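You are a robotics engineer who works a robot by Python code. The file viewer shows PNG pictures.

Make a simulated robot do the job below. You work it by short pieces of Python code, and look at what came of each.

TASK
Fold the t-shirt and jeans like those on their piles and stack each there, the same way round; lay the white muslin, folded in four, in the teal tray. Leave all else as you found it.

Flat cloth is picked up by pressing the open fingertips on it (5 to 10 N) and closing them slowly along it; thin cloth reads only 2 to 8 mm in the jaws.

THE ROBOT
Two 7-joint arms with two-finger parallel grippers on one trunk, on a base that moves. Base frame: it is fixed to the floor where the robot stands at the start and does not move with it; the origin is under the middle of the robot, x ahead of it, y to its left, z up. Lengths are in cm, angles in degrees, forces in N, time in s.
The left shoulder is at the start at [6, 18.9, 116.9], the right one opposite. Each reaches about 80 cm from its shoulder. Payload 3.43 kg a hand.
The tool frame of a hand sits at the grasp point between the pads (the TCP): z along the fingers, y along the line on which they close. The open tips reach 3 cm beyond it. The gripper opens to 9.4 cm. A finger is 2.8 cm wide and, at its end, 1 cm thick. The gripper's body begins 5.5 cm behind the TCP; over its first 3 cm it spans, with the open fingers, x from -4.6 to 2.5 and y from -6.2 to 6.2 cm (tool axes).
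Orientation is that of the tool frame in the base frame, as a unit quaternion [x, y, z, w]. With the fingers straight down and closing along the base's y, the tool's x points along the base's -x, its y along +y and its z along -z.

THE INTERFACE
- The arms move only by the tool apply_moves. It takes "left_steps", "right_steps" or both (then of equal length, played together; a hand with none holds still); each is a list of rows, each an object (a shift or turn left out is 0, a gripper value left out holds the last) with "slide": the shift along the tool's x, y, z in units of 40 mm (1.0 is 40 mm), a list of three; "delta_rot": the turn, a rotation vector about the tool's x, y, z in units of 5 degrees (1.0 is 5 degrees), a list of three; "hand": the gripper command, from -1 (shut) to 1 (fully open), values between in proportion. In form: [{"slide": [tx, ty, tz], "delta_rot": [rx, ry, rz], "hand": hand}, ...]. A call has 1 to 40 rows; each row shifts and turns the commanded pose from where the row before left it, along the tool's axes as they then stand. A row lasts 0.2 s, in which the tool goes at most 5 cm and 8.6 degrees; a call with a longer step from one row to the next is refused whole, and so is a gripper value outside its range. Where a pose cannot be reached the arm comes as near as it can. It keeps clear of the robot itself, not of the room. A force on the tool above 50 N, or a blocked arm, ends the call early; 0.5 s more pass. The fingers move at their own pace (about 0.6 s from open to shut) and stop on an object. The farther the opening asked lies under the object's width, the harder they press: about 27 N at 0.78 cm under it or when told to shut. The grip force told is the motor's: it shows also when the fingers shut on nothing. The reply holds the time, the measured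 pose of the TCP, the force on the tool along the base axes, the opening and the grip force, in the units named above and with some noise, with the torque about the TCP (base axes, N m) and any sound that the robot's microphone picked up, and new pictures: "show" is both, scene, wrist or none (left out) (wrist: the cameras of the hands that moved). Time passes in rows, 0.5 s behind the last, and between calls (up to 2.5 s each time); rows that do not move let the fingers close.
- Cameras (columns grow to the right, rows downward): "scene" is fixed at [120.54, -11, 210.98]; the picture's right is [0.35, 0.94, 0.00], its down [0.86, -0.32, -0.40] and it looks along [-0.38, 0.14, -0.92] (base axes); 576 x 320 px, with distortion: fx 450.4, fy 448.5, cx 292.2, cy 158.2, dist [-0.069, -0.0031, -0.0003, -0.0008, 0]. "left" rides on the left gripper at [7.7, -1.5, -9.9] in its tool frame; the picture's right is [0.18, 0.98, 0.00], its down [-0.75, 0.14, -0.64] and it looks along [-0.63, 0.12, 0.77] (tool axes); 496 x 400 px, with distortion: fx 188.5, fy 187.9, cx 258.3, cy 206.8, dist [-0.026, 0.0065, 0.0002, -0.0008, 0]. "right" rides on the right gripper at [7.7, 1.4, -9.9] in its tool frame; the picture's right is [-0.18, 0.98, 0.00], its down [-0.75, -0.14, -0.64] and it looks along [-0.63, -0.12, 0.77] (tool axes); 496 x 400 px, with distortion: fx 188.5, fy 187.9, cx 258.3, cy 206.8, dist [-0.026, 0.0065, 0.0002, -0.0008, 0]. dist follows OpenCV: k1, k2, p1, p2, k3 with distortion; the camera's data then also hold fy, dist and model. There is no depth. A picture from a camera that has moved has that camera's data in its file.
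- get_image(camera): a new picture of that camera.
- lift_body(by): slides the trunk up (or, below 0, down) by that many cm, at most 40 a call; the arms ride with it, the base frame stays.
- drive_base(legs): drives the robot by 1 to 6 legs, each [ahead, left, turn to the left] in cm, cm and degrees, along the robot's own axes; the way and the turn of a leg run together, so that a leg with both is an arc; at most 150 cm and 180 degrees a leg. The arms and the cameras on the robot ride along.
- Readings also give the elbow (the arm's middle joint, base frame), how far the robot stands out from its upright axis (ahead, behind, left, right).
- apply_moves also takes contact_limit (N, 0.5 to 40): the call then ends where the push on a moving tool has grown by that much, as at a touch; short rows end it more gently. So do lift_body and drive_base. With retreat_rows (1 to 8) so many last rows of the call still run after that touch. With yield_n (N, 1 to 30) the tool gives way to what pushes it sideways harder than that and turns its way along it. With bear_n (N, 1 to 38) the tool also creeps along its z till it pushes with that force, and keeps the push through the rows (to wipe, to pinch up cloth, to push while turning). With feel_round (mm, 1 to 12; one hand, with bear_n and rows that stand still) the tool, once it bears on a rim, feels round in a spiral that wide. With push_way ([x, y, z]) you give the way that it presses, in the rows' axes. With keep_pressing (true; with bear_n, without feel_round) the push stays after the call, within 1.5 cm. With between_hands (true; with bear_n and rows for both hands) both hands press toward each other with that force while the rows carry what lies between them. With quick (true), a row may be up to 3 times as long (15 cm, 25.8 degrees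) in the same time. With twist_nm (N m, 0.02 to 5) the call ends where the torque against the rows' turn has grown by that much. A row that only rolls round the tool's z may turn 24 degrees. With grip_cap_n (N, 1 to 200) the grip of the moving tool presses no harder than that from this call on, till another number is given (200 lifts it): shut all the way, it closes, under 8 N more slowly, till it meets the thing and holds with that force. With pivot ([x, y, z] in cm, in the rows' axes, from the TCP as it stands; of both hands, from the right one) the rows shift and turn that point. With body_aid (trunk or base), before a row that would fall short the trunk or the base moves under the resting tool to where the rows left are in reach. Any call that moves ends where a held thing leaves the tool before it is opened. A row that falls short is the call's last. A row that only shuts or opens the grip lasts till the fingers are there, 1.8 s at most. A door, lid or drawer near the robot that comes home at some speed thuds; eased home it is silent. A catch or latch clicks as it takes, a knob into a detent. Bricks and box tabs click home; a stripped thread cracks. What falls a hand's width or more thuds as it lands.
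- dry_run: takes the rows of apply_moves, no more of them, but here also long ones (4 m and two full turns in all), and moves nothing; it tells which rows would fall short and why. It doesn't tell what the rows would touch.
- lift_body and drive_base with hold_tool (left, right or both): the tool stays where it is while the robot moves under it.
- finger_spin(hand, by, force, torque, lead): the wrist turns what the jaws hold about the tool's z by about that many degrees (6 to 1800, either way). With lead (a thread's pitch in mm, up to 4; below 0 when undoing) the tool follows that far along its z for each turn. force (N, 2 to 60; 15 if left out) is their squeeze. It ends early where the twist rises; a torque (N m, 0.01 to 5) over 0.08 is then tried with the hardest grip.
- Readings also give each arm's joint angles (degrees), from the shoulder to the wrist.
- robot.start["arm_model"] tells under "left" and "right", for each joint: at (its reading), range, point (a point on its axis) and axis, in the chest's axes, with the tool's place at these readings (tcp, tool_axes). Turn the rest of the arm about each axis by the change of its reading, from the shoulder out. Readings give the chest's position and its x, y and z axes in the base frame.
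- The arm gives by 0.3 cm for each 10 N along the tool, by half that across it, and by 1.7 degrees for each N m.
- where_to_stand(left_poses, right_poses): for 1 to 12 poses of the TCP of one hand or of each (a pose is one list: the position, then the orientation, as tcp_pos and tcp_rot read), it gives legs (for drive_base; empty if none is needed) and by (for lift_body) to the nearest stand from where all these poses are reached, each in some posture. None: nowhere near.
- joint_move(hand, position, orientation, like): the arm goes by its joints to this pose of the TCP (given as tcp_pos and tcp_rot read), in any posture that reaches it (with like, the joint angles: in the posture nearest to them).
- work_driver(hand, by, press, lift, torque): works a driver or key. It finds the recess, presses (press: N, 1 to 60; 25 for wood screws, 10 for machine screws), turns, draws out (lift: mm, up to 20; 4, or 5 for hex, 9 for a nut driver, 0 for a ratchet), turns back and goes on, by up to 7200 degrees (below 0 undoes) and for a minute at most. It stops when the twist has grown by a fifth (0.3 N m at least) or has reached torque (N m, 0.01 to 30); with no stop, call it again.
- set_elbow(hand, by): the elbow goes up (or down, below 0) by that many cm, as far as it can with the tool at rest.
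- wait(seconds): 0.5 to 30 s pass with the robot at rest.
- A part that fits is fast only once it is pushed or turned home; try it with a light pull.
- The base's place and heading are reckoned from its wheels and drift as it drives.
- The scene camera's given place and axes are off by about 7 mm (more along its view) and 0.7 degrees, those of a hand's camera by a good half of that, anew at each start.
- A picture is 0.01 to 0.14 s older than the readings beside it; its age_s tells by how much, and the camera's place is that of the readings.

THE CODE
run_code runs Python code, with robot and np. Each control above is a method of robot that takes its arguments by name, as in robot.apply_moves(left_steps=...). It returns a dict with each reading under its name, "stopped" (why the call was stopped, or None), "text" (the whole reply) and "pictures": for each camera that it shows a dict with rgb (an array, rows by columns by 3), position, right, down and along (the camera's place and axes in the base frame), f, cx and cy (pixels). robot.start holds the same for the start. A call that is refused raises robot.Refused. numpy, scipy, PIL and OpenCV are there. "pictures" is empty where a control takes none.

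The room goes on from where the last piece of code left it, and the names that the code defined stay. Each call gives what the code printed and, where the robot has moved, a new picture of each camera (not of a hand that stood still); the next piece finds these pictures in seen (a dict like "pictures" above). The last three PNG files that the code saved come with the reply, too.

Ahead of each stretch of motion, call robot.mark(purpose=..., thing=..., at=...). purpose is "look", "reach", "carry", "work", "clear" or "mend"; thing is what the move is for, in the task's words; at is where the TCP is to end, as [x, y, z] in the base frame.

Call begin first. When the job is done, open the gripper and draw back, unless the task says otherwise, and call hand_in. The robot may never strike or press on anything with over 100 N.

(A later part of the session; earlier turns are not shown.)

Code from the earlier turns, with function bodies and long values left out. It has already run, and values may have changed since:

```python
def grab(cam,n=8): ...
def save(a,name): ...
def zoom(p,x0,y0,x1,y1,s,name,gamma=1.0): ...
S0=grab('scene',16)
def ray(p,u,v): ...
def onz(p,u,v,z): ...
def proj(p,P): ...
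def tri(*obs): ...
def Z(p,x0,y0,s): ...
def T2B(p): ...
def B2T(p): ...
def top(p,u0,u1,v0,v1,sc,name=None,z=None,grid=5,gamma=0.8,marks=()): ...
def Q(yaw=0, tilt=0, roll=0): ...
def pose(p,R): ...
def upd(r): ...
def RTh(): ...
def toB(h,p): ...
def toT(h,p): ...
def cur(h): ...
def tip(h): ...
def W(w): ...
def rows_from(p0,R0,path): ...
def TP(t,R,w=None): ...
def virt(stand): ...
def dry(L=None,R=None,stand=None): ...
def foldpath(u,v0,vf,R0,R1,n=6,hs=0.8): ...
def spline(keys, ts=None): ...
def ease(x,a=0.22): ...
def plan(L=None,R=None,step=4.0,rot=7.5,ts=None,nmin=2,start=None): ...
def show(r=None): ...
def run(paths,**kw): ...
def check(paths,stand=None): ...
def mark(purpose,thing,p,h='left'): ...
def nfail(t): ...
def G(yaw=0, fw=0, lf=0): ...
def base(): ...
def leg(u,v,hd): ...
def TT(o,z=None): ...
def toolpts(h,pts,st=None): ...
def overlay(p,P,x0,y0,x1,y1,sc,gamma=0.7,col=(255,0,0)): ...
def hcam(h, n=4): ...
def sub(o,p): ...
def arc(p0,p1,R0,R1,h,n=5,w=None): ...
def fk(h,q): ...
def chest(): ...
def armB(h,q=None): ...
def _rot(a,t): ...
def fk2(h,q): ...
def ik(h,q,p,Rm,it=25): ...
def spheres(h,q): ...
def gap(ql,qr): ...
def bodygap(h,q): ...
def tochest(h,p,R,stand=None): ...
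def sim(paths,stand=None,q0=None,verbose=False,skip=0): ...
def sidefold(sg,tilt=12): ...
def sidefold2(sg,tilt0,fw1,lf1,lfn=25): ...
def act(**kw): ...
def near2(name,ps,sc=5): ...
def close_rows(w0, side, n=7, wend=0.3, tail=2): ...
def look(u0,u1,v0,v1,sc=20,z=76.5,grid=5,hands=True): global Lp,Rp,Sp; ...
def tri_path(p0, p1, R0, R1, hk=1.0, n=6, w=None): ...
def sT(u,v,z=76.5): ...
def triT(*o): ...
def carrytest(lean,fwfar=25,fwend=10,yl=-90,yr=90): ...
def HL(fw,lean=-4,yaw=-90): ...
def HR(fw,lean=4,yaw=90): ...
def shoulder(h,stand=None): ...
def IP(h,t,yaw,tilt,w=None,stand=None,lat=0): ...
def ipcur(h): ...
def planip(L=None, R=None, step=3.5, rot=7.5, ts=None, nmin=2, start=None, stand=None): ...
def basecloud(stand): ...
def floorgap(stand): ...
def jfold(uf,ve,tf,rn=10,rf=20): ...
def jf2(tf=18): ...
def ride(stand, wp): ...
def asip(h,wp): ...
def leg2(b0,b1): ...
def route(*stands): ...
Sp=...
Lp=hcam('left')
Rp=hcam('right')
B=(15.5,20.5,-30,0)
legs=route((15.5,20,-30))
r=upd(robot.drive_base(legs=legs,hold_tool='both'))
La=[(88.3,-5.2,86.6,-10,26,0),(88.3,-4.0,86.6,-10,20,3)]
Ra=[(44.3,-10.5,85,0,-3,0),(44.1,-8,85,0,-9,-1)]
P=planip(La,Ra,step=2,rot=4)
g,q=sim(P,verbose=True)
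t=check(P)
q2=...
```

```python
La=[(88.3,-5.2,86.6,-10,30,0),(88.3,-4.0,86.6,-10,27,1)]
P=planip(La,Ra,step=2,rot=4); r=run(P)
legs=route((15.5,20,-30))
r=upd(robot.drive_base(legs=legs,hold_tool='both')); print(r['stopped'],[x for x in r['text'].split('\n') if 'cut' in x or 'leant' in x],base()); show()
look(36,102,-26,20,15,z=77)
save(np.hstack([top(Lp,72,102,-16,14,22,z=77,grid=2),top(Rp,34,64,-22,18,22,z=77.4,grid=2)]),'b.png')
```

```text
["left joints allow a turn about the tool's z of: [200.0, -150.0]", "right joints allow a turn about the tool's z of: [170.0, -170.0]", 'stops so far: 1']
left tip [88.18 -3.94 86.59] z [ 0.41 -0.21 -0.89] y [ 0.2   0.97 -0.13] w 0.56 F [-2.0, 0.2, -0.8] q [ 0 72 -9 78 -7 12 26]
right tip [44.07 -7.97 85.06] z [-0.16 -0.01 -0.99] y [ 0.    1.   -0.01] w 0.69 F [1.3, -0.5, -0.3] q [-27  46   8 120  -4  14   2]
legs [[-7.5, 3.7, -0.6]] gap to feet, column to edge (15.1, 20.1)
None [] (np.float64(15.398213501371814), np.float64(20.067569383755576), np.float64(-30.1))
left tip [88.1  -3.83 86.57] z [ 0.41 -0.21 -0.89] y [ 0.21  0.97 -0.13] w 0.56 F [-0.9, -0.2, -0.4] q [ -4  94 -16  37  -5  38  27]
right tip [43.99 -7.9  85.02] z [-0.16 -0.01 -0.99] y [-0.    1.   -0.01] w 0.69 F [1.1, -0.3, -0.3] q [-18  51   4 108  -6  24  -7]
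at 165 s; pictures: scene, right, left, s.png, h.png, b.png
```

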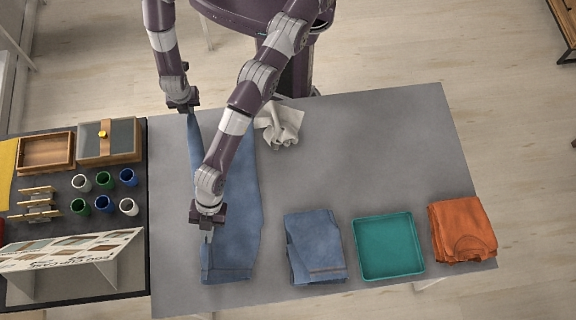

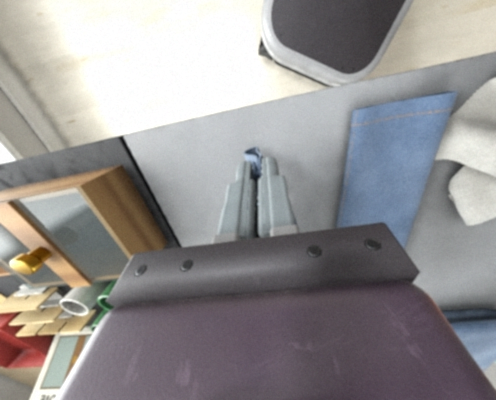

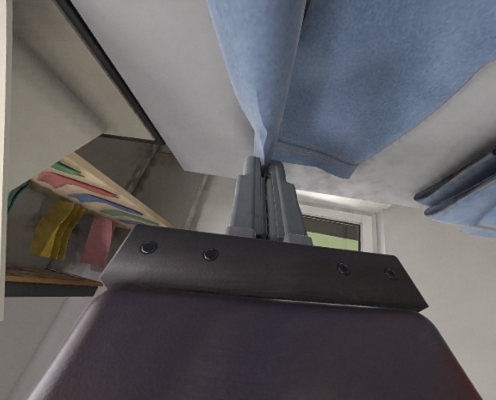

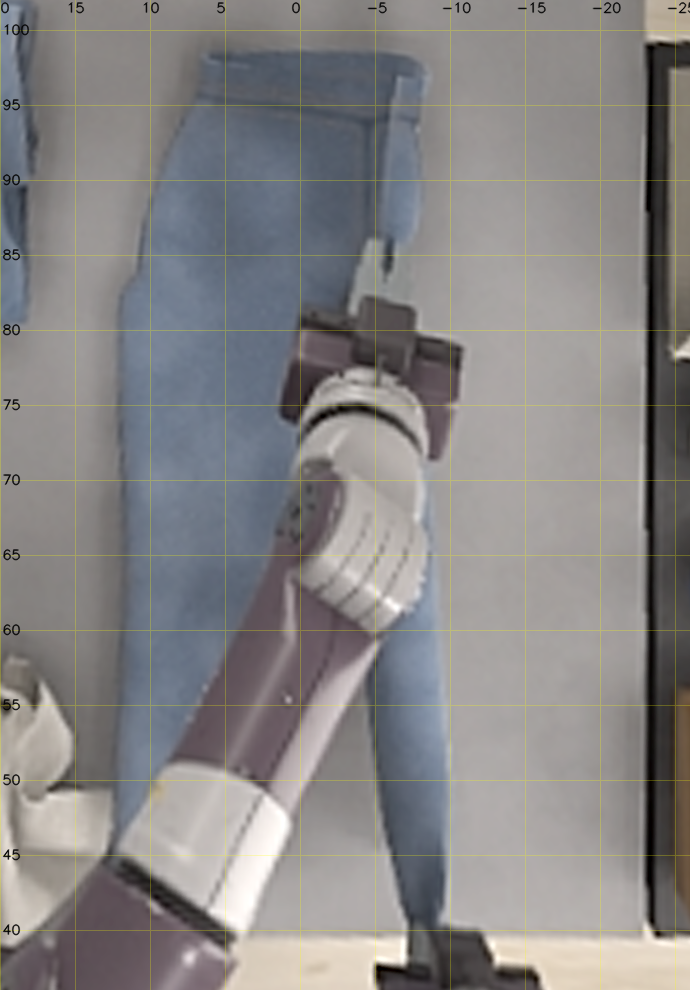

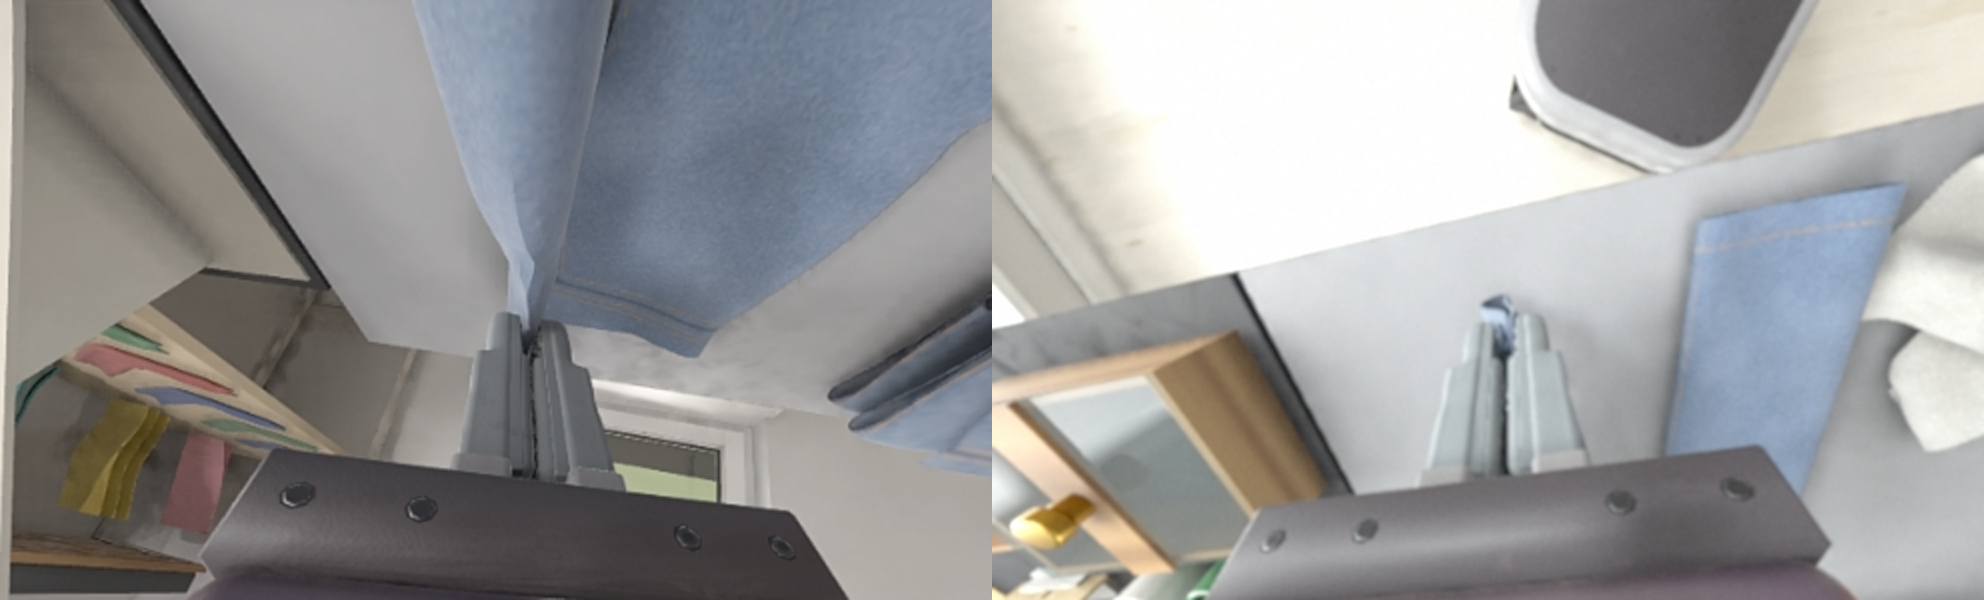

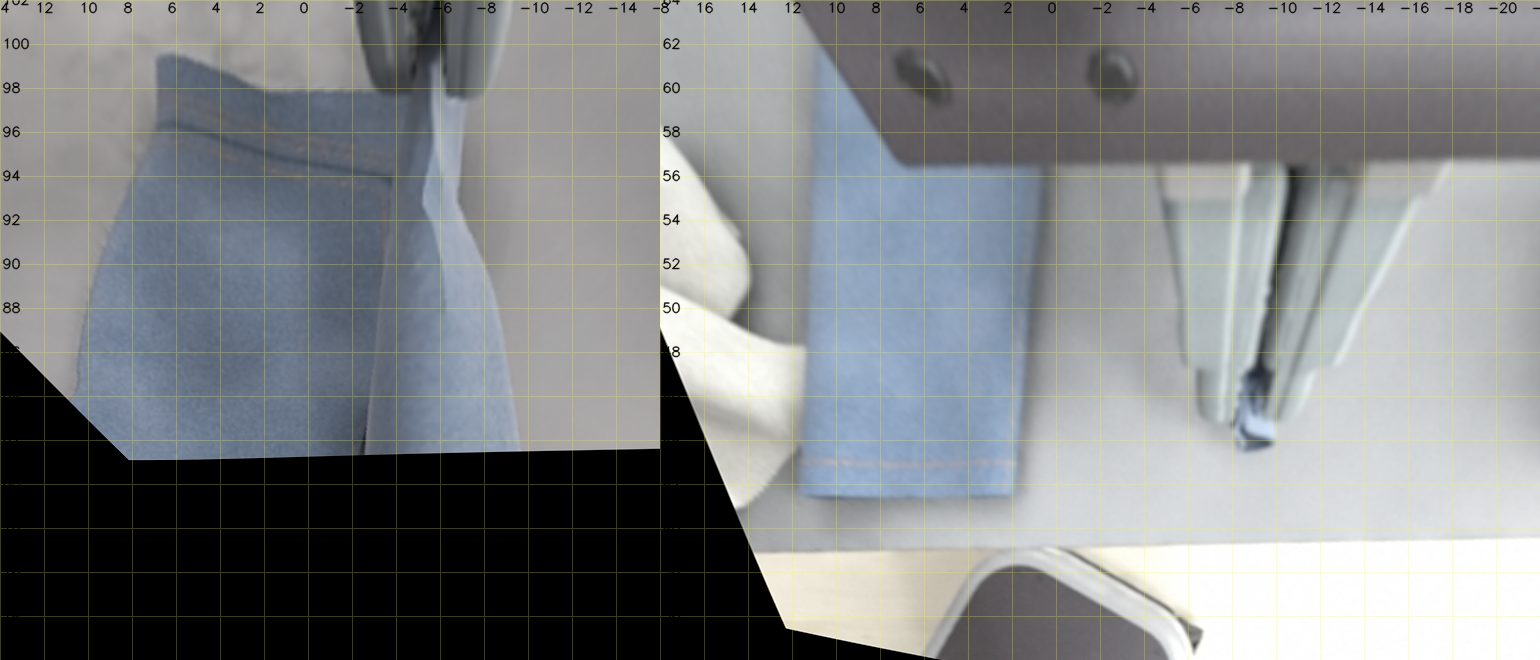

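```python
La=[TP([88.1,-0.5,85.2],G(-6,24,-17)),TP([88.1,3.3,82.3],G(0,23,-23)),TP([88.1,6.6,78.8],G(6,22,-28))]
Ra=[TP([43.9,-1.5,85.3],G(0,-8,-5)),TP([43.9,3.8,83],G(0,-7,-11)),TP([43.9,7.6,78.7],G(0,-6,-16))]
P=plan(La,Ra,step=2.2,ts=[0,1,2,3]); g,q=sim(P,verbose=True); print(g); t=check(P)
if 'every row' in t and g['gap']>3.3 and g['body']>2.5:
    r=run(P); look(36,102,-16,24,15,z=77.5)
```

```text
0 15.6 [0. 0.] 17.4 [ -3.  95. -15.  36.  -4.  38.  26.] [-18.  51.   5. 108.  -6.  25.  -6.]
1 14.9 [0. 0.] 16.6 [ -2.  92. -15.  41.  -3.  34.  25.] [-21.  51.   5. 109.  -8.  24.  -3.]
2 13.7 [0. 0.] 15.4 [ -1.  90. -14.  47.   0.  29.  23.] [-24.  50.   5. 110. -10.  23.   3.]
3 12.6 [0. 0.] 14.1 [  0.  87. -13.  52.   5.  25.  19.] [-28.  50.   6. 111. -12.  22.  10.]
4 11.4 [0. 0.] 12.9 [  2.  86. -12.  55.  12.  22.  13.] [-32.  50.   6. 111. -16.  22.  17.]
5 10.3 [0. 0.] 11.7 [  4.  86. -11.  58.  22.  19.   4.] [-36.  50.   7. 110. -19.  22.  24.]
6 9.3 [0. 0.] 10.6 [  6.  86. -10.  59.  34.  18.  -7.] [-40.  52.   8. 108. -23.  23.  32.]
7 8.2 [0. 0.] 9.9 [  8.  86.  -9.  60.  46.  18. -17.] [-43.  54.   8. 106. -26.  23.  38.]
8 7.3 [0. 0.] 9.3 [  9.  87.  -8.  60.  54.  19. -25.] [-46.  56.   9. 104. -28.  24.  43.]
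9 6.6 [0. 0.] 9.3 [ 11.  88.  -7.  59.  61.  20. -31.] [-49.  59.   9. 101. -30.  25.  47.]
10 6.2 [0. 0.] 9.4 [ 12.  88.  -6.  58.  64.  21. -34.] [-50.  60.  10.  99. -31.  25.  50.]
11 6.0 [0. 0.] 9.5 [ 12.  89.  -6.  58.  65.  21. -35.] [-50.  61.  10.  98. -31.  25.  50.]
{'gap': 6.0, 'at': 11, 'err': [0.0, 0.0], 'body': 9.3}
12 rows: every row is in reach
["left joints allow a turn about the tool's z of: [160.0, -210.0]", "right joints allow a turn about the tool's z of: [120.0, -220.0]", 'stops so far: 1']
left tip [88.03  6.68 78.8 ] z [ 0.36 -0.46 -0.81] y [-0.    0.87 -0.5 ] w 0.56 F [-0.8, -0.1, 0.3] q [ 12  86  -3  57  68  21 -37]
right tip [43.95  7.71 78.81] z [-0.1  -0.27 -0.96] y [-0.01  0.96 -0.27] w 0.66 F [0.4, -0.5, -0.2] q [-50  60  11  98 -31  25  51]
at 168 s; pictures: scene, right, left, s.png, h.png
```

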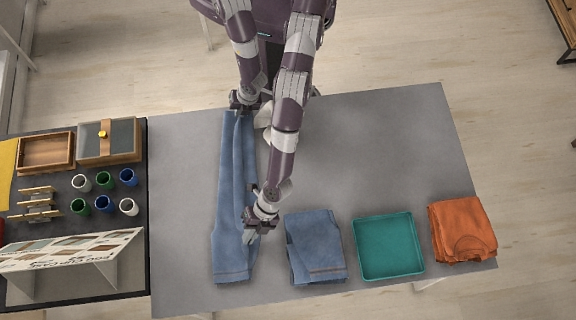

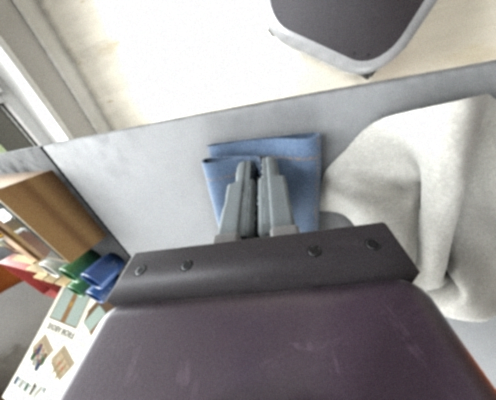

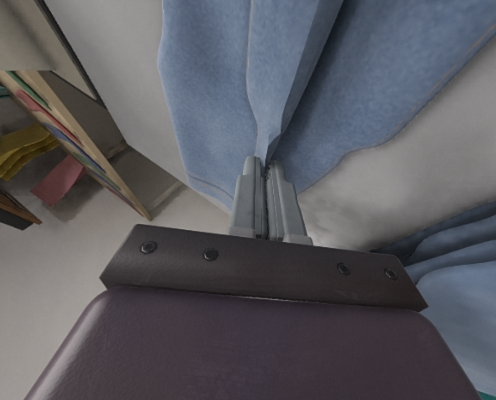

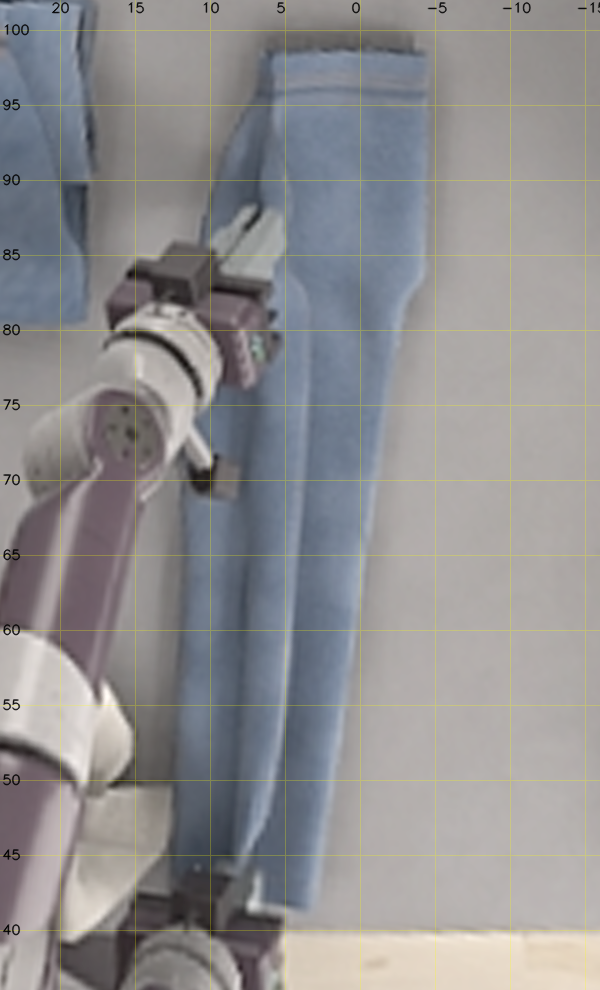

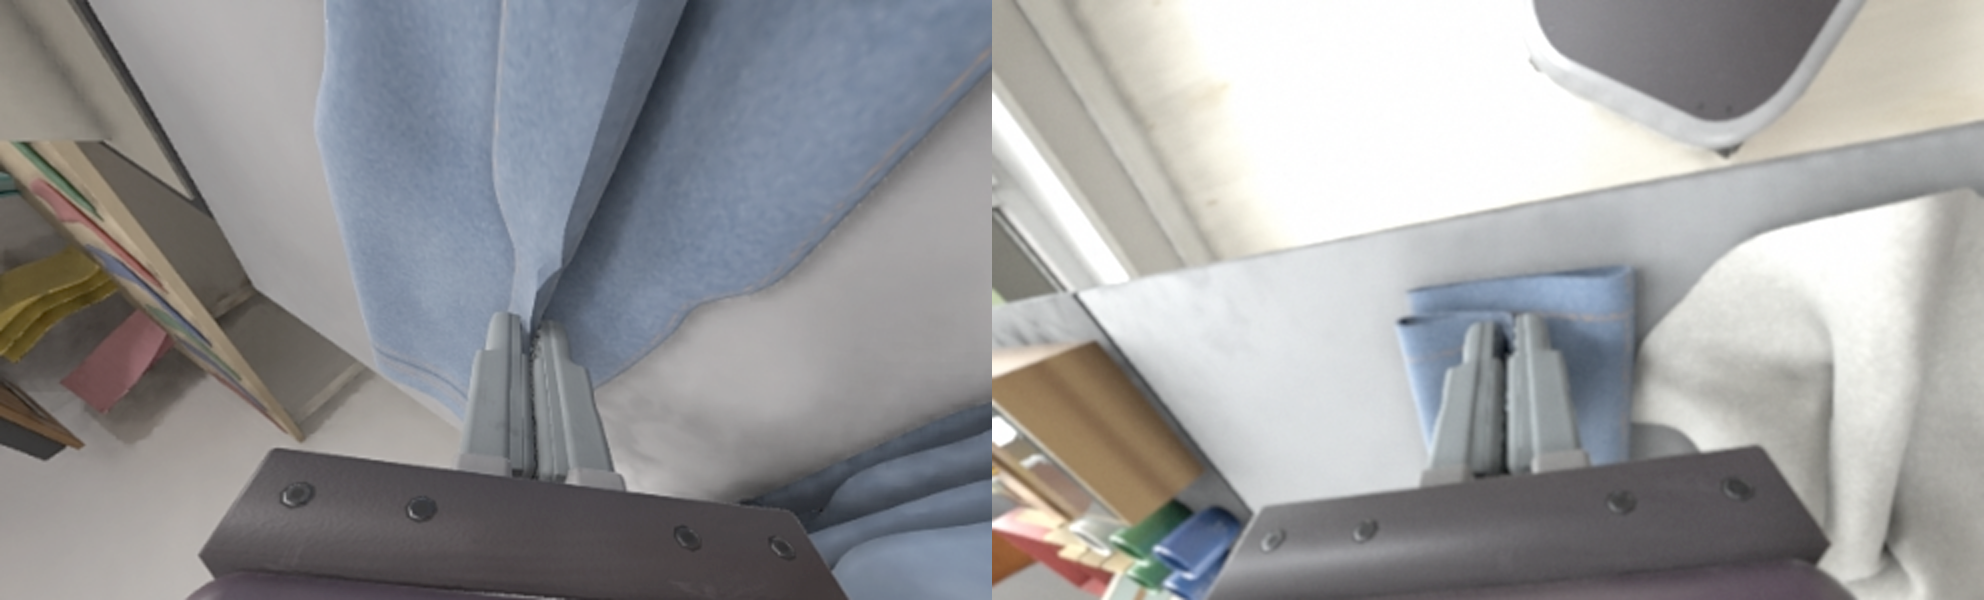

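```python
Rl=cur('left')[1]; Re=cur('right')[1]
La=[TP([88.1,6.9,78.7],Rl,3.6),TP([87.5,8.6,80.2],Rl,4.0),TP([85.5,10.5,84],G(4,20,-20),4.0)]
Ra=[TP([43.9,7.9,78.6],Re,3.6),TP([43.9,9.2,80.2],Re,4.0),TP([44.2,9.5,84],G(0,-6,-8),4.0)]
P=plan(La,Ra,step=1.8,ts=[0,3,5.5,9]); g,q=sim(P); print(g); t=check(P)
if 'every row' in t and g['gap']>3.3 and g['body']>2.5:
    mark('clear','jeans',La[-1][0]); r=run(P); look(36,102,-16,24,15,z=77.5)
```

```text
{'gap': 5.7, 'at': 4, 'err': [0.0, 0.0], 'body': 7.6}
9 rows: every row is in reach
["left joints allow a turn about the tool's z of: [170.0, -190.0]", "right joints allow a turn about the tool's z of: [140.0, -200.0]", 'stops so far: 1']
left tip [85.6  10.53 84.03] z [ 0.33 -0.33 -0.88] y [-0.01  0.93 -0.35] w 4.03 F [-0.1, -0.1, 0.3] q [ 13  72  -3  75  50  16 -24]
right tip [44.18  9.42 83.94] z [-0.1  -0.14 -0.98] y [-0.01  0.99 -0.14] w 4.06 F [0.2, -0.1, 0.1] q [-48  51   9 105 -15  24  32]
at 170 s; pictures: scene, right, left, s.png, h.png
```

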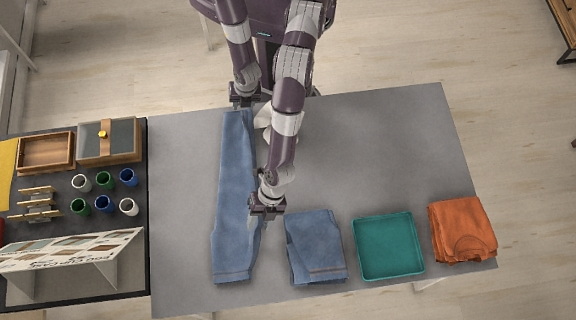

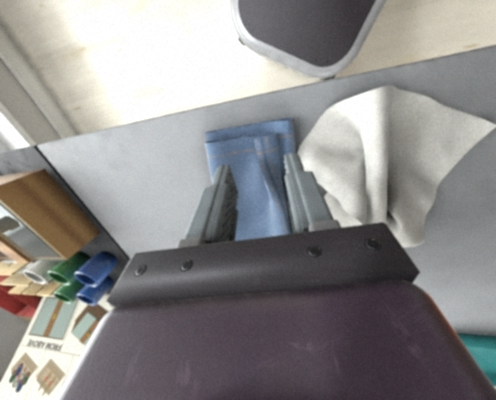

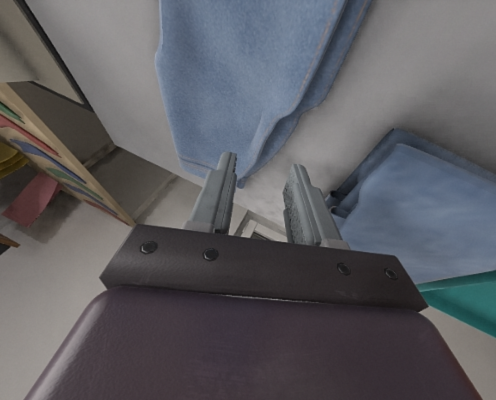

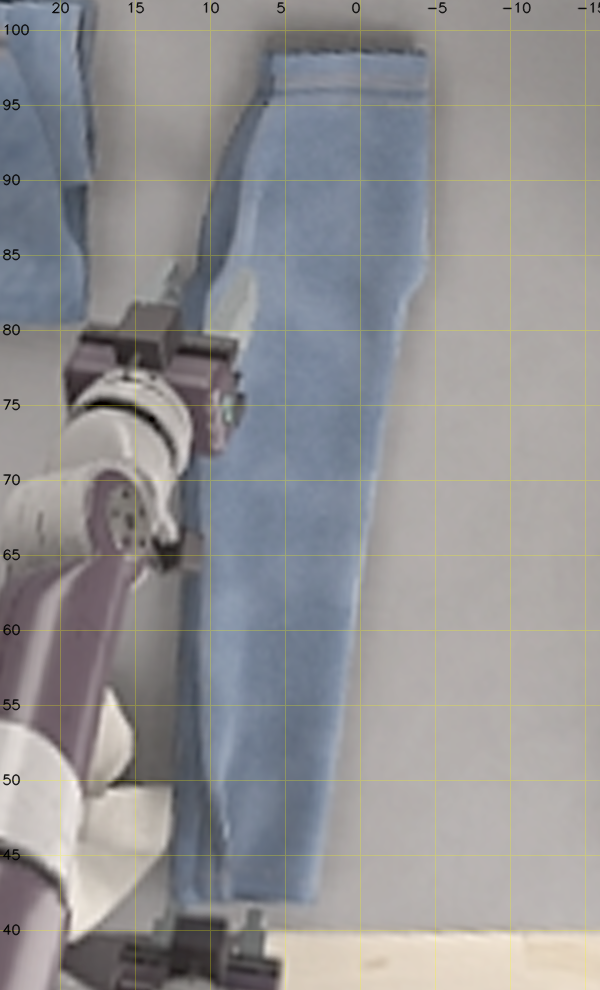

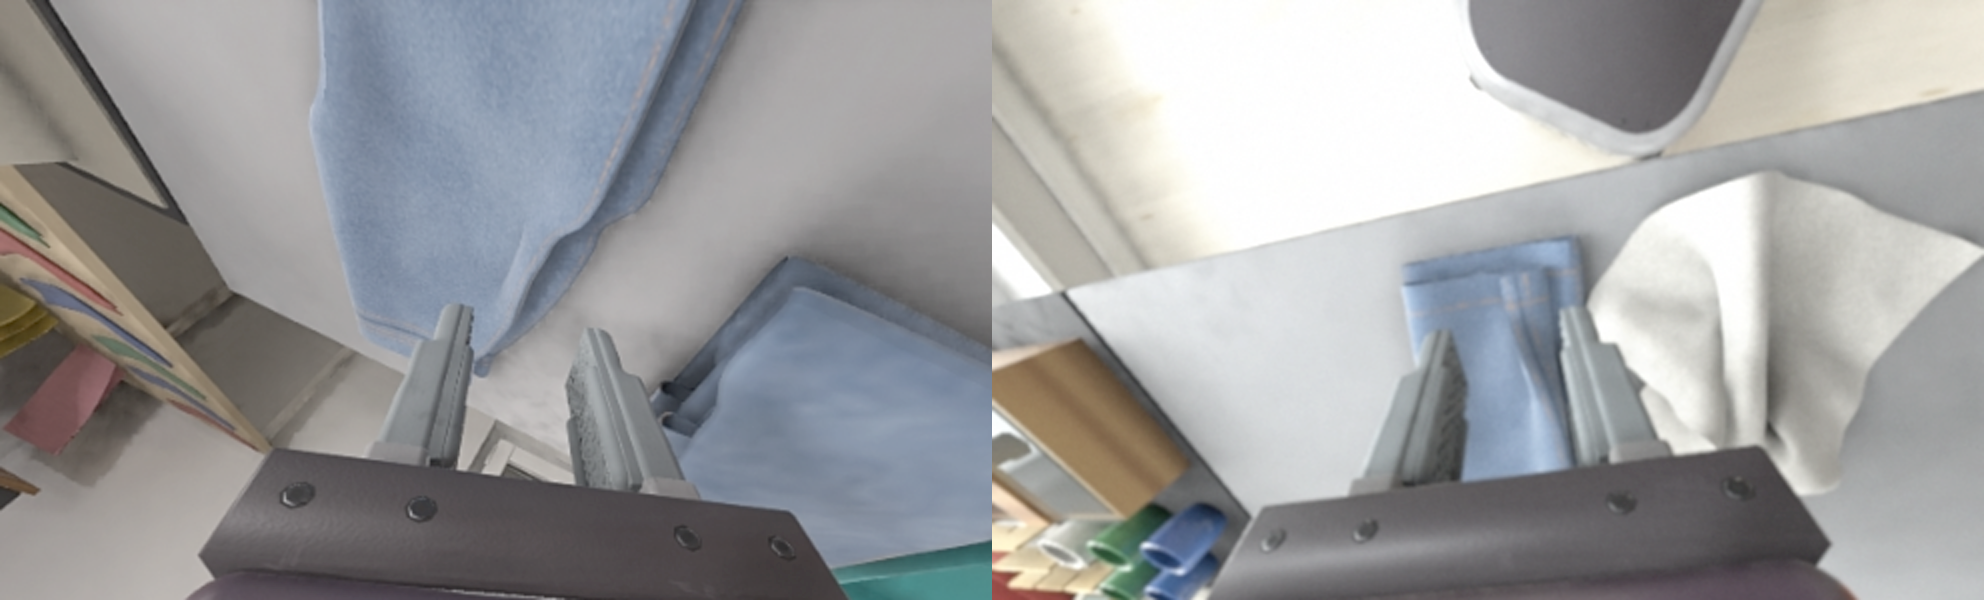

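```python
top(Rp,36,56,-4,16,45,'b.png',z=77.5,grid=1)
RC=G(90,7,0)
Ra=[(44,8,82.5,45,0,0,4.6),(43.1,6.3,80,90,6,0,5.0),(43.0,6.2,78.0,90,7,0,5.0)]
La=[(83,9,87,-20,24,0,4.4),(80,9,90,-45,20,0,4.8),(79,9,90.5,-50,19,0,5.0)]
P=planip(La,Ra,step=3,rot=8); g,q=sim(P,verbose=True); print(g); t=check(P)
Rb=[(45.3,6.2,77,90,7,0),(48.5,6.2,82,90,3,0),(53.5,6.2,85,90,-3,0),(58.5,6.2,83,90,-7,0),(62,6.2,79.3,90,-9,0)]
Pb=planip(None,Rb,step=2.2,start={'right':Ra[-1]}); print(sim(Pb,q0=q)); print(dry(P['left']+P['left'][-1:]*len(Pb['right']),P['right']+Pb['right']))
```

```text
0 7.8 [0. 0.] 7.8 [ 12.  72.  -3.  75.  49.  15. -23.] [-48.  51.   9. 105. -14.  24.  31.]
1 7.9 [0. 0.] 7.9 [ 12.  72.  -3.  76.  47.  14. -22.] [-48.  51.   9. 105. -14.  23.  28.]
2 8.0 [0. 0.] 8.2 [ 11.  72.  -4.  76.  44.  13. -20.] [-47.  51.   9. 106. -13.  22.  24.]
3 8.1 [0. 0.] 8.7 [ 10.  71.  -5.  78.  38.  12. -16.] [-47.  51.   9. 107. -12.  20.  18.]
4 8.4 [0. 0.] 9.3 [  9.  71.  -6.  79.  30.  11. -11.] [-46.  51.   9. 108. -10.  18.   9.]
5 8.5 [0. 0.] 10.0 [ 8. 71. -7. 80. 21. 11. -5.] [-45.  51.   9. 109.  -8.  15.   1.]
6 8.7 [0. 0.] 10.8 [ 7. 70. -7. 81. 13. 11.  1.] [-44.  50.   9. 110.  -6.  13.  -8.]
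7 8.8 [0. 0.] 11.5 [ 6. 69. -7. 82.  6. 11.  5.] [-43.  50.  10. 111.  -3.  11. -17.]
8 8.9 [0. 0.] 11.6 [ 6. 68. -7. 83.  2. 11.  6.] [-43.  50.  10. 111.  -1.   9. -25.]
9 9.1 [0. 0.] 11.4 [ 5. 68. -7. 84. -0. 12.  5.] [-42.  50.  10. 112.  -0.   7. -32.]
10 9.3 [0. 0.] 11.3 [ 5. 67. -7. 85. -0. 12.  2.] [-42.  50.  11. 113.  -1.   5. -38.]
11 9.5 [0. 0.] 11.2 [ 5. 66. -7. 86. -0. 12. -0.] [-41.  50.  11. 113.  -2.   4. -45.]
12 9.8 [0. 0.] 11.1 [ 5. 65. -7. 86. -0. 13. -3.] [-41.  50.  11. 114.  -3.   2. -52.]
13 10.0 [0. 0.] 11.0 [ 5. 65. -7. 87. -0. 14. -6.] [-41.  50.  12. 115.  -7.   0. -56.]
14 10.5 [0. 0.] 11.2 [ 5. 64. -7. 88. -0. 14. -9.] [-40.  48.  17. 112.  -7.  -1. -63.]
15 10.9 [0. 0.] 11.3 [  5.  63.  -7.  88.  -0.  15. -12.] [-40.  46.  22. 110.  -4.  -2. -72.]
16 11.2 [0. 0.] 11.2 [  4.  62.  -7.  89.  -0.  16. -15.] [-40.  46.  24. 110.  -2.  -4. -78.]
17 11.4 [0. 0.] 10.9 [  4.  61.  -7.  90.  -0.  16. -18.] [-40.  46.  25. 109.  -1.  -6. -80.]
18 11.5 [0. 0.] 10.7 [  4.  60.  -7.  91.  -0.  17. -21.] [-39.  48.  25. 109.  -0.  -8. -81.]
19 11.6 [0. 0.] 10.6 [  4.  60.  -7.  92.  -0.  17. -23.] [-39.  49.  26. 108.  -0.  -9. -81.]
20 11.6 [0. 0.] 10.5 [  4.  59.  -7.  92.  -0.  17. -23.] [-39.  49.  26. 108.   0. -10. -81.]
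{'gap': 7.8, 'at': 0, 'err': [0.0, 0.0], 'body': 7.8}
21 rows: every row is in reach
({'gap': 1.2, 'at': 16, 'err': [0.0, 1.5], 'body': 10.7}, {'left': array([  3.67496841,  59.48496321,  -7.34330713,  91.87795338,
        -0.11074008,  16.95171652, -23.39704374]), 'right': array([-3.60602781e+01,  8.03549494e+01,  2.17886509e+00,  5.12500646e+01,
        4.44225655e-03,  5.30000000e+01, -8.41267067e+01])})
right hand would fall short: row 37, 38 (row 37: joint 6 at its end (1 is at the shoulder); short by 1.3 cm and 0.0 degrees; no clear posture reaches the last pose from here; it does with the base 10.0 cm ahead and 0.0 to the left; it does with the tool turned by [-3.0, -15.0, 0.0] degrees about the base axes; with body_aid the robot looks for a place from which the rows are in reach)
at 170 s; pictures: scene, b.png
```

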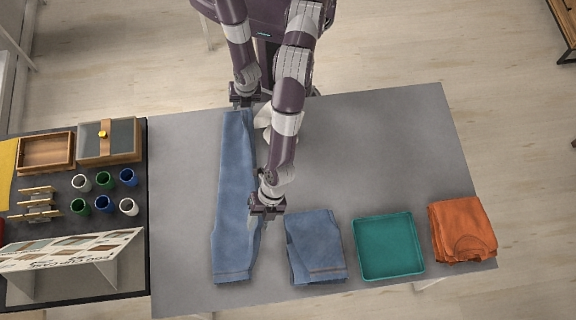

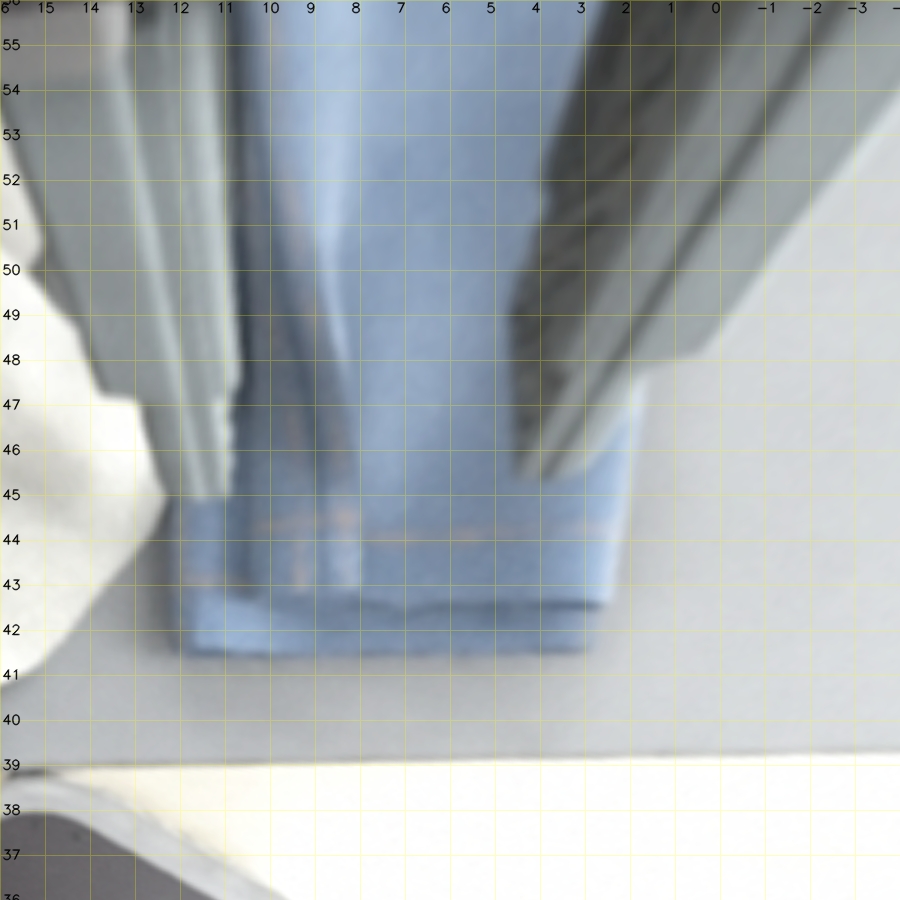

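```python
Ra=[(42,0,88,0,0,0,4.0),(38,-14,92,0,0,0,4.0),(37,-19,93,0,0,0,4.0),(37,-19,93,0,0,0,4.0)]
La=[(76,9.5,86,-15,18,-6,4.2),(58,7.5,85,-55,6,0,4.4),(45,6.6,81.5,-85,3,3,4.5),(43.2,6.5,78.6,-90,2.5,4.5,4.5)]
P=planip(La,Ra,step=4,rot=8,ts=[0,12,30,45,49]); g,q=sim(P,verbose=True); print(g); t=check(P)
Lb=[TP([45.3,6.5,77],G(-90,5,0)),TP([48.5,6.5,82],G(-90,-3,0)),TP([53.5,6.5,85],G(-90,-12,0)),TP([58.5,6.5,83],G(-90,-22,0)),TP([62,6.5,79.3],G(-90,-30,0))]
Pb=plan(Lb,None,step=2.2,start={'left':P['left'][-1]}); print(sim(Pb,q0=q)); print(dry(P['left']+Pb['left'],P['right']+P['right'][-1:]*len(Pb['left'])))
print(P['left'][-1][1].apply([0,0,1]).round(2),P['left'][-1][1].apply([0,1,0]).round(2))
```

```text
0 8.1 [0. 0.] 7.8 [ 12.  72.  -3.  76.  49.  15. -23.] [-48.  51.   9. 105. -14.  23.  31.]
1 8.9 [0. 0.] 8.0 [ 12.  71.  -3.  77.  48.  15. -23.] [-46.  50.   9. 107. -14.  21.  29.]
2 10.4 [0. 0.] 8.4 [ 11.  69.  -2.  80.  46.  14. -23.] [-43.  47.  10. 110. -13.  18.  25.]
3 12.5 [0. 0.] 8.8 [ 10.  66.  -2.  84.  44.  13. -24.] [-40.  44.  10. 114. -10.  15.  19.]
4 14.6 [0. 0.] 9.4 [  8.  63.  -2.  88.  40.  13. -23.] [-35.  42.  11. 118.  -5.  11.  10.]
5 16.5 [0. 0.] 10.0 [  6.  61.  -1.  92.  36.  12. -23.] [-30.  39.  10. 121.  -1.   9.   1.]
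6 18.0 [0. 0.] 10.6 [  4.  58.  -0.  96.  33.  11. -24.] [-26.  37.  10. 123.  -0.   9.  -5.]
7 19.1 [0. 0.] 11.3 [  2.  56.   0. 101.  28.  10. -23.] [-21.  36.  10. 124.   0.  10.  -9.]
8 19.2 [0. 0.] 11.9 [ -1.  55.   0. 105.  22.   9. -22.] [-16.  34.  10. 125.   0.  10. -15.]
9 18.0 [0. 0.] 12.5 [ -4.  53.   1. 108.  16.   8. -20.] [-11.  33.   9. 126.   0.  12. -19.]
10 17.1 [0. 0.] 13.1 [ -8.  52.   1. 112.  10.   7. -18.] [ -6.  33.   9. 126.   0.  13. -24.]
11 16.3 [0. 0.] 13.7 [-11.  51.   2. 115.   4.   6. -15.] [ -3.  32.   8. 125.   0.  14. -27.]
12 15.7 [0. 0.] 14.3 [-15.  50.   3. 118.  -7.   4.  -7.] [ -0.  32.   8. 125.  -0.  15. -30.]
13 15.6 [0. 0.] 14.9 [-19.  43.  17. 113. -22.   3.   6.] [  2.  32.   7. 124.   0.  16. -32.]
14 15.9 [0. 0.] 13.3 [-23.  35.  32. 106. -31.   3.  12.] [  4.  33.   7. 123.   0.  17. -34.]
15 15.9 [0. 0.] 12.0 [-28.  30.  43. 101. -35.   4.  15.] [  6.  33.   6. 122.   0.  18. -36.]
16 15.5 [0. 0.] 11.1 [-32.  26.  52.  96. -39.   5.  17.] [  6.  33.   6. 122.   0.  19. -37.]
17 15.1 [0. 0.] 10.5 [-34.  24.  58.  91. -41.   5.  19.] [  6.  33.   6. 122.   0.  19. -37.]
18 14.8 [0. 0.] 9.8 [-36.  24.  63.  87. -43.   6.  21.] [  6.  33.   6. 122.   0.  19. -37.]
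19 14.7 [0. 0.] 9.4 [-37.  24.  66.  84. -44.   6.  22.] [  6.  33.   6. 122.   0.  19. -37.]
20 14.7 [0. 0.] 9.3 [-37.  24.  67.  83. -45.   7.  22.] [  6.  33.   6. 122.   0.  19. -37.]
{'gap': 8.1, 'at': 0, 'err': [0.0, 0.0], 'body': 7.8}
21 rows: every row is in reach
({'gap': 14.7, 'at': 0, 'err': [0.4, 0.0], 'body': 9.4}, {'left': array([  -1.10643623,   87.07545036,  -12.34462424,   68.35761207,
       -162.        ,  -63.92531432,  109.74786891]), 'right': array([ 6.34163493e+00,  3.29591072e+01,  6.20139440e+00,  1.21962462e+02,
        1.07733353e-01,  1.88463569e+01, -3.66263973e+01])})
every row is in reach
[ 0.09 -0.   -1.  ] [ 1.   -0.    0.09]
at 170 s; pictures: scene
```

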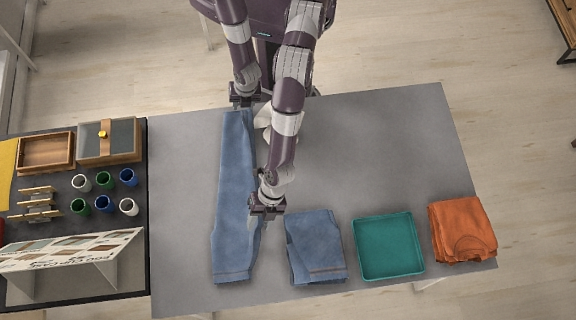

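```python
RC=G(-90,5,8); kc=asip('left',TP([43.2,6.6,78.6],RC,4.5)); print(np.round(kc,1))
La=[(76,9.5,86,-15,17,-6,4.2),(58,7.5,85,-55,1,0,4.4),(45,6.6,81.5,-85,-5,5,4.5),kc]
P=planip(La,Ra,step=4,rot=8,ts=[0,12,30,45,49]); g,q=sim(P); print(g,q['left'].round()); t=check(P)
Lb=[TP([45.3,6.6,77],RC),TP([48.5,6.6,82],G(-90,-2,7)),TP([53.5,6.6,85],G(-90,-9,4)),TP([58.5,6.6,83],G(-90,-16,0)),TP([62,6.6,79.3],G(-90,-22,-3))]
Pb=plan(Lb,None,step=2.2,start={'left':P['left'][-1]}); print(sim(Pb,q0=q)); t2=dry(P['left']+Pb['left'],P['right']+P['right'][-1:]*len(Pb['left'])); print(t2)
if 'every row' in t and g['gap']>4:
    mark('reach','jeans',P['left'][-1][0]); r=run(P); Lp=hcam('left'); top(Lp,36,56,-4,16,45,'b.png',z=77.2,grid=1); near2('a.png',(Lp,),4)
```

```text
[ 43.2   6.6  78.6 -90.3  -5.    8.    4.5]
{'gap': 8.1, 'at': 0, 'err': [0.0, 0.0], 'body': 7.8} [-39.  50.  24. 106. -49.  10.  29.]
21 rows: every row is in reach
({'gap': 11.4, 'at': 0, 'err': [0.0, 0.0], 'body': 11.7}, {'left': array([ -1.95665819,  80.34452998, -12.06361595,  81.95821544,
        18.78808756,  48.67263957, -72.67125507]), 'right': array([ 6.34163493e+00,  3.29591072e+01,  6.20139440e+00,  1.21962462e+02,
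        1.07733353e-01,  1.88463569e+01, -3.66263973e+01])})
every row is in reach
["left joints allow a turn about the tool's z of: [220.0, -170.0]", "right joints allow a turn about the tool's z of: [210.0, -130.0]", 'stops so far: 1']
left tip [43.01  6.5  78.67] z [ 0.09  0.14 -0.99] y [ 1.   -0.01  0.09] w 4.62 F [0.0, -0.1, 0.4] q [-40  50  23 107 -51  10  30]
right tip [ 37.02 -19.02  93.04] z [-0. -0. -1.] y [-0.  1. -0.] w 4.06 F [-0.1, -0.1, 0.0] q [  6  31   8 121  -1  20 -36]
at 176 s; pictures: scene, right, left, b.png, a.png
```

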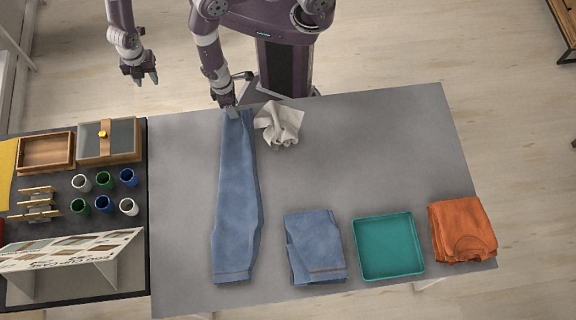

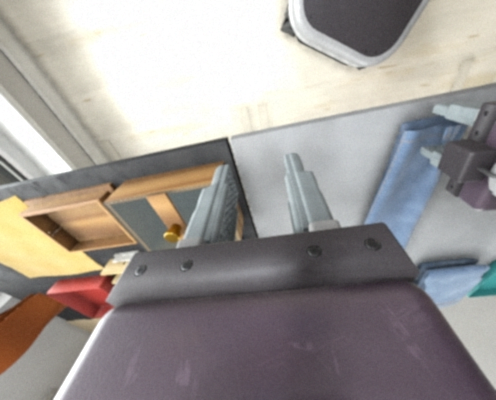

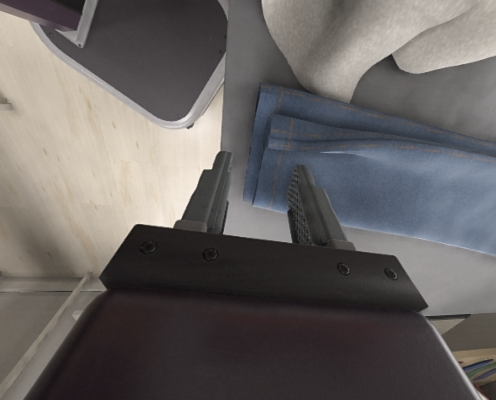

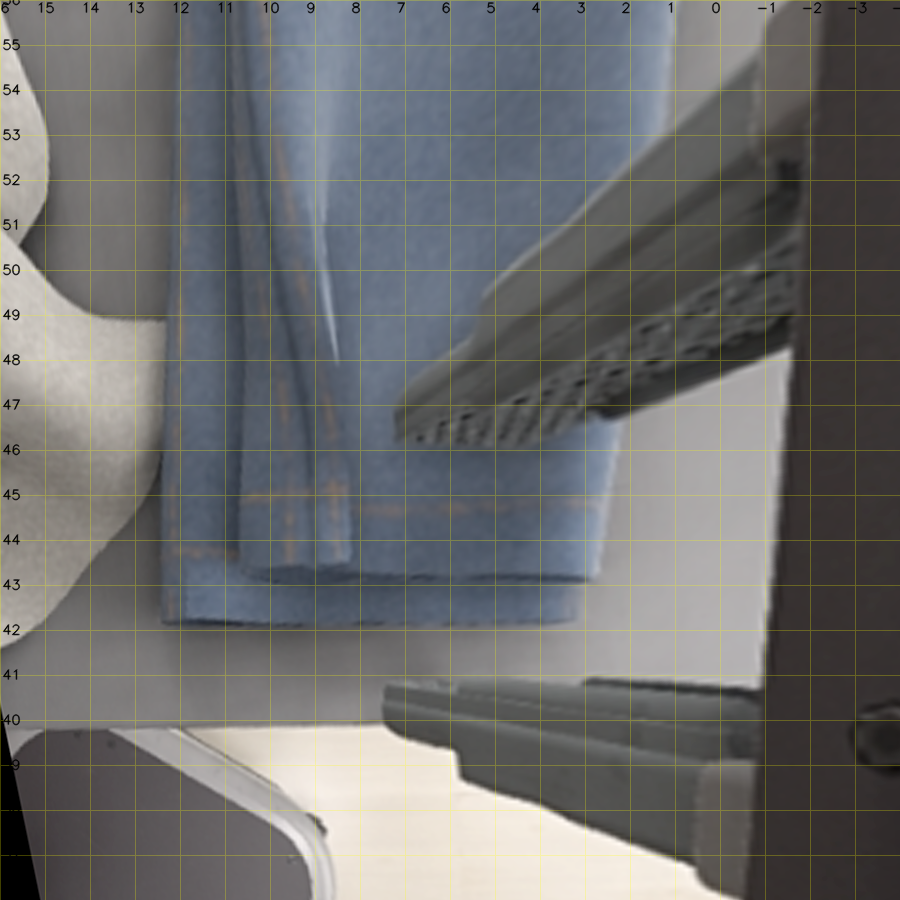

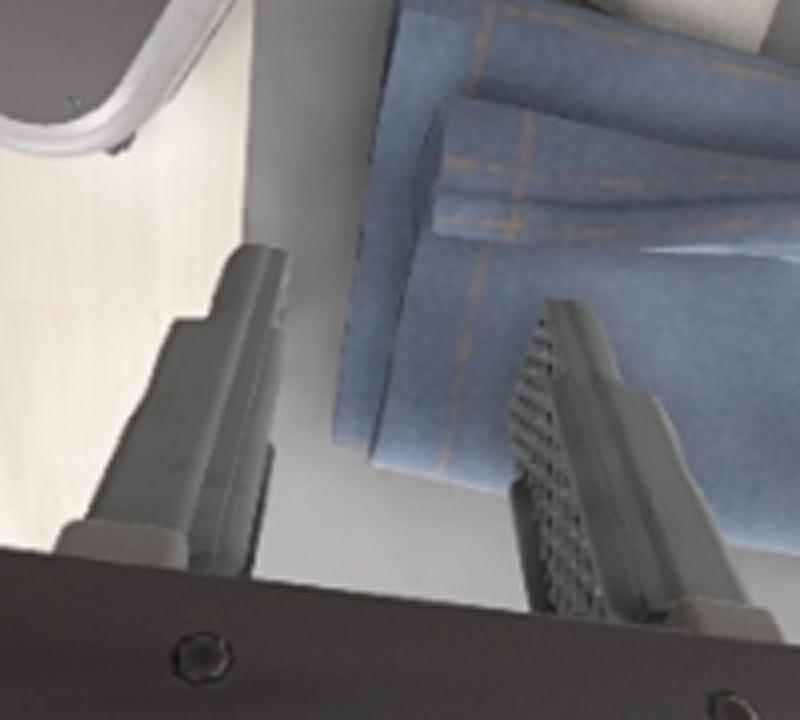

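```python
show()
look(36,108,-12,60,10,76.5)
```

```text
left tip [43.01  6.5  78.67] z [ 0.09  0.14 -0.99] y [ 1.   -0.01  0.09] w 4.62 F [0.0, -0.1, 0.4] q [-40  50  23 107 -51  10  30]
right tip [ 37.02 -19.02  93.04] z [-0. -0. -1.] y [-0.  1. -0.] w 4.06 F [-0.1, -0.1, 0.0] q [  6  31   8 121  -1  20 -36]
at 176 s; pictures: s.png, h.png
```

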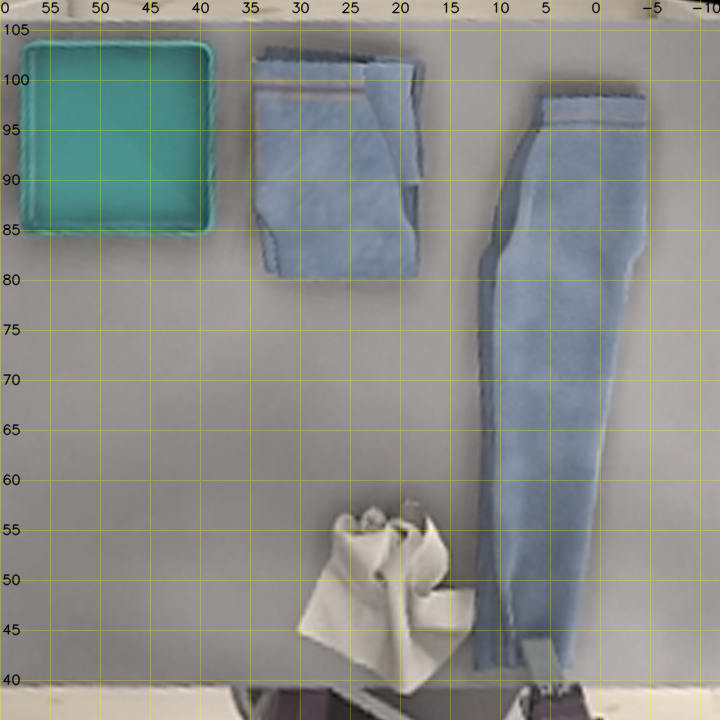

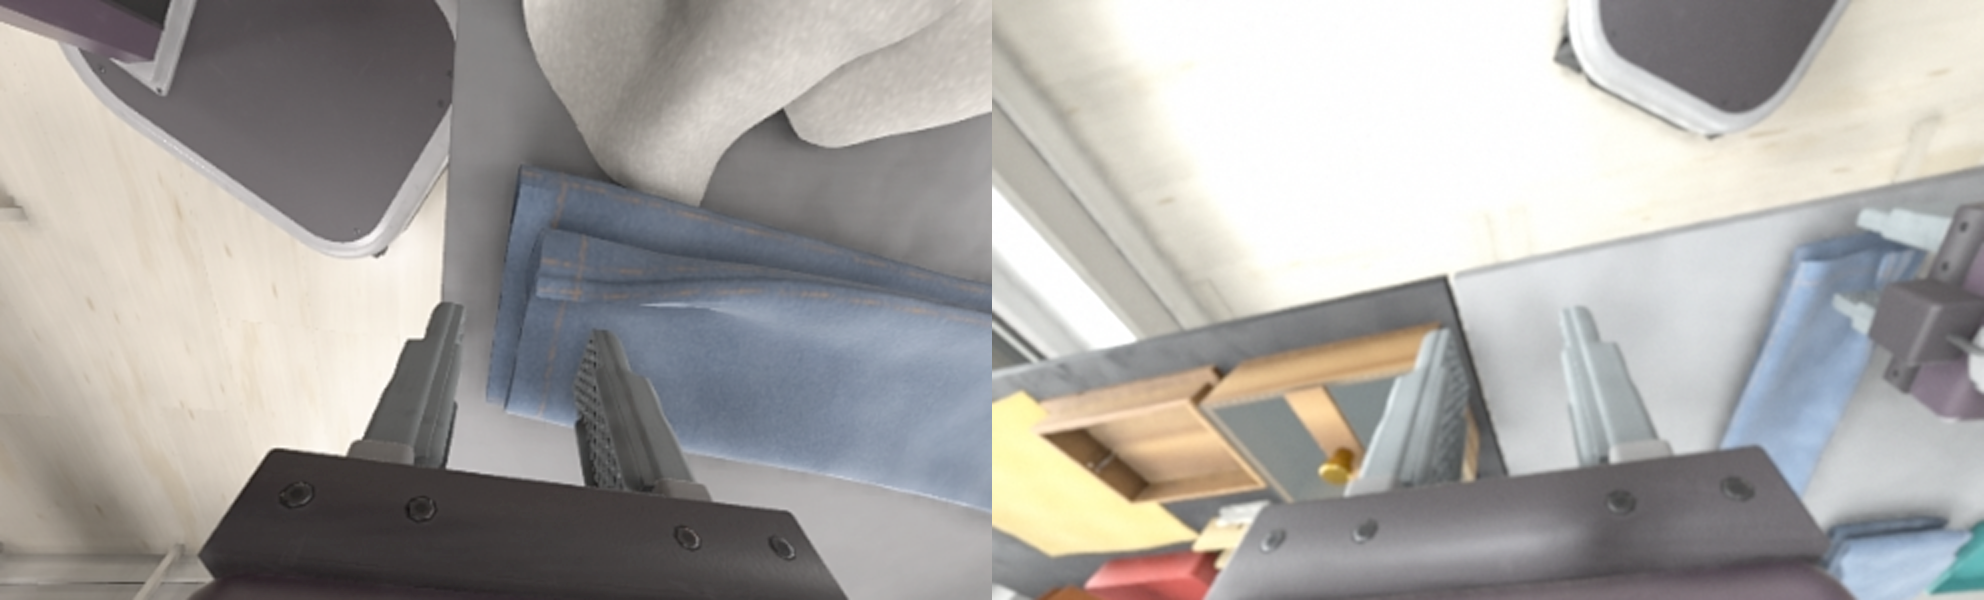

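```python
top(grab('scene',16),76,108,12,40,30,'a.png',z=80.5,grid=0)
top(S0 if isinstance(S0,dict) else Sp,36,108,-22,40,12,'b.png',z=76.5,grid=5)
```

```text
at 176 s; pictures: a.png, b.png
```

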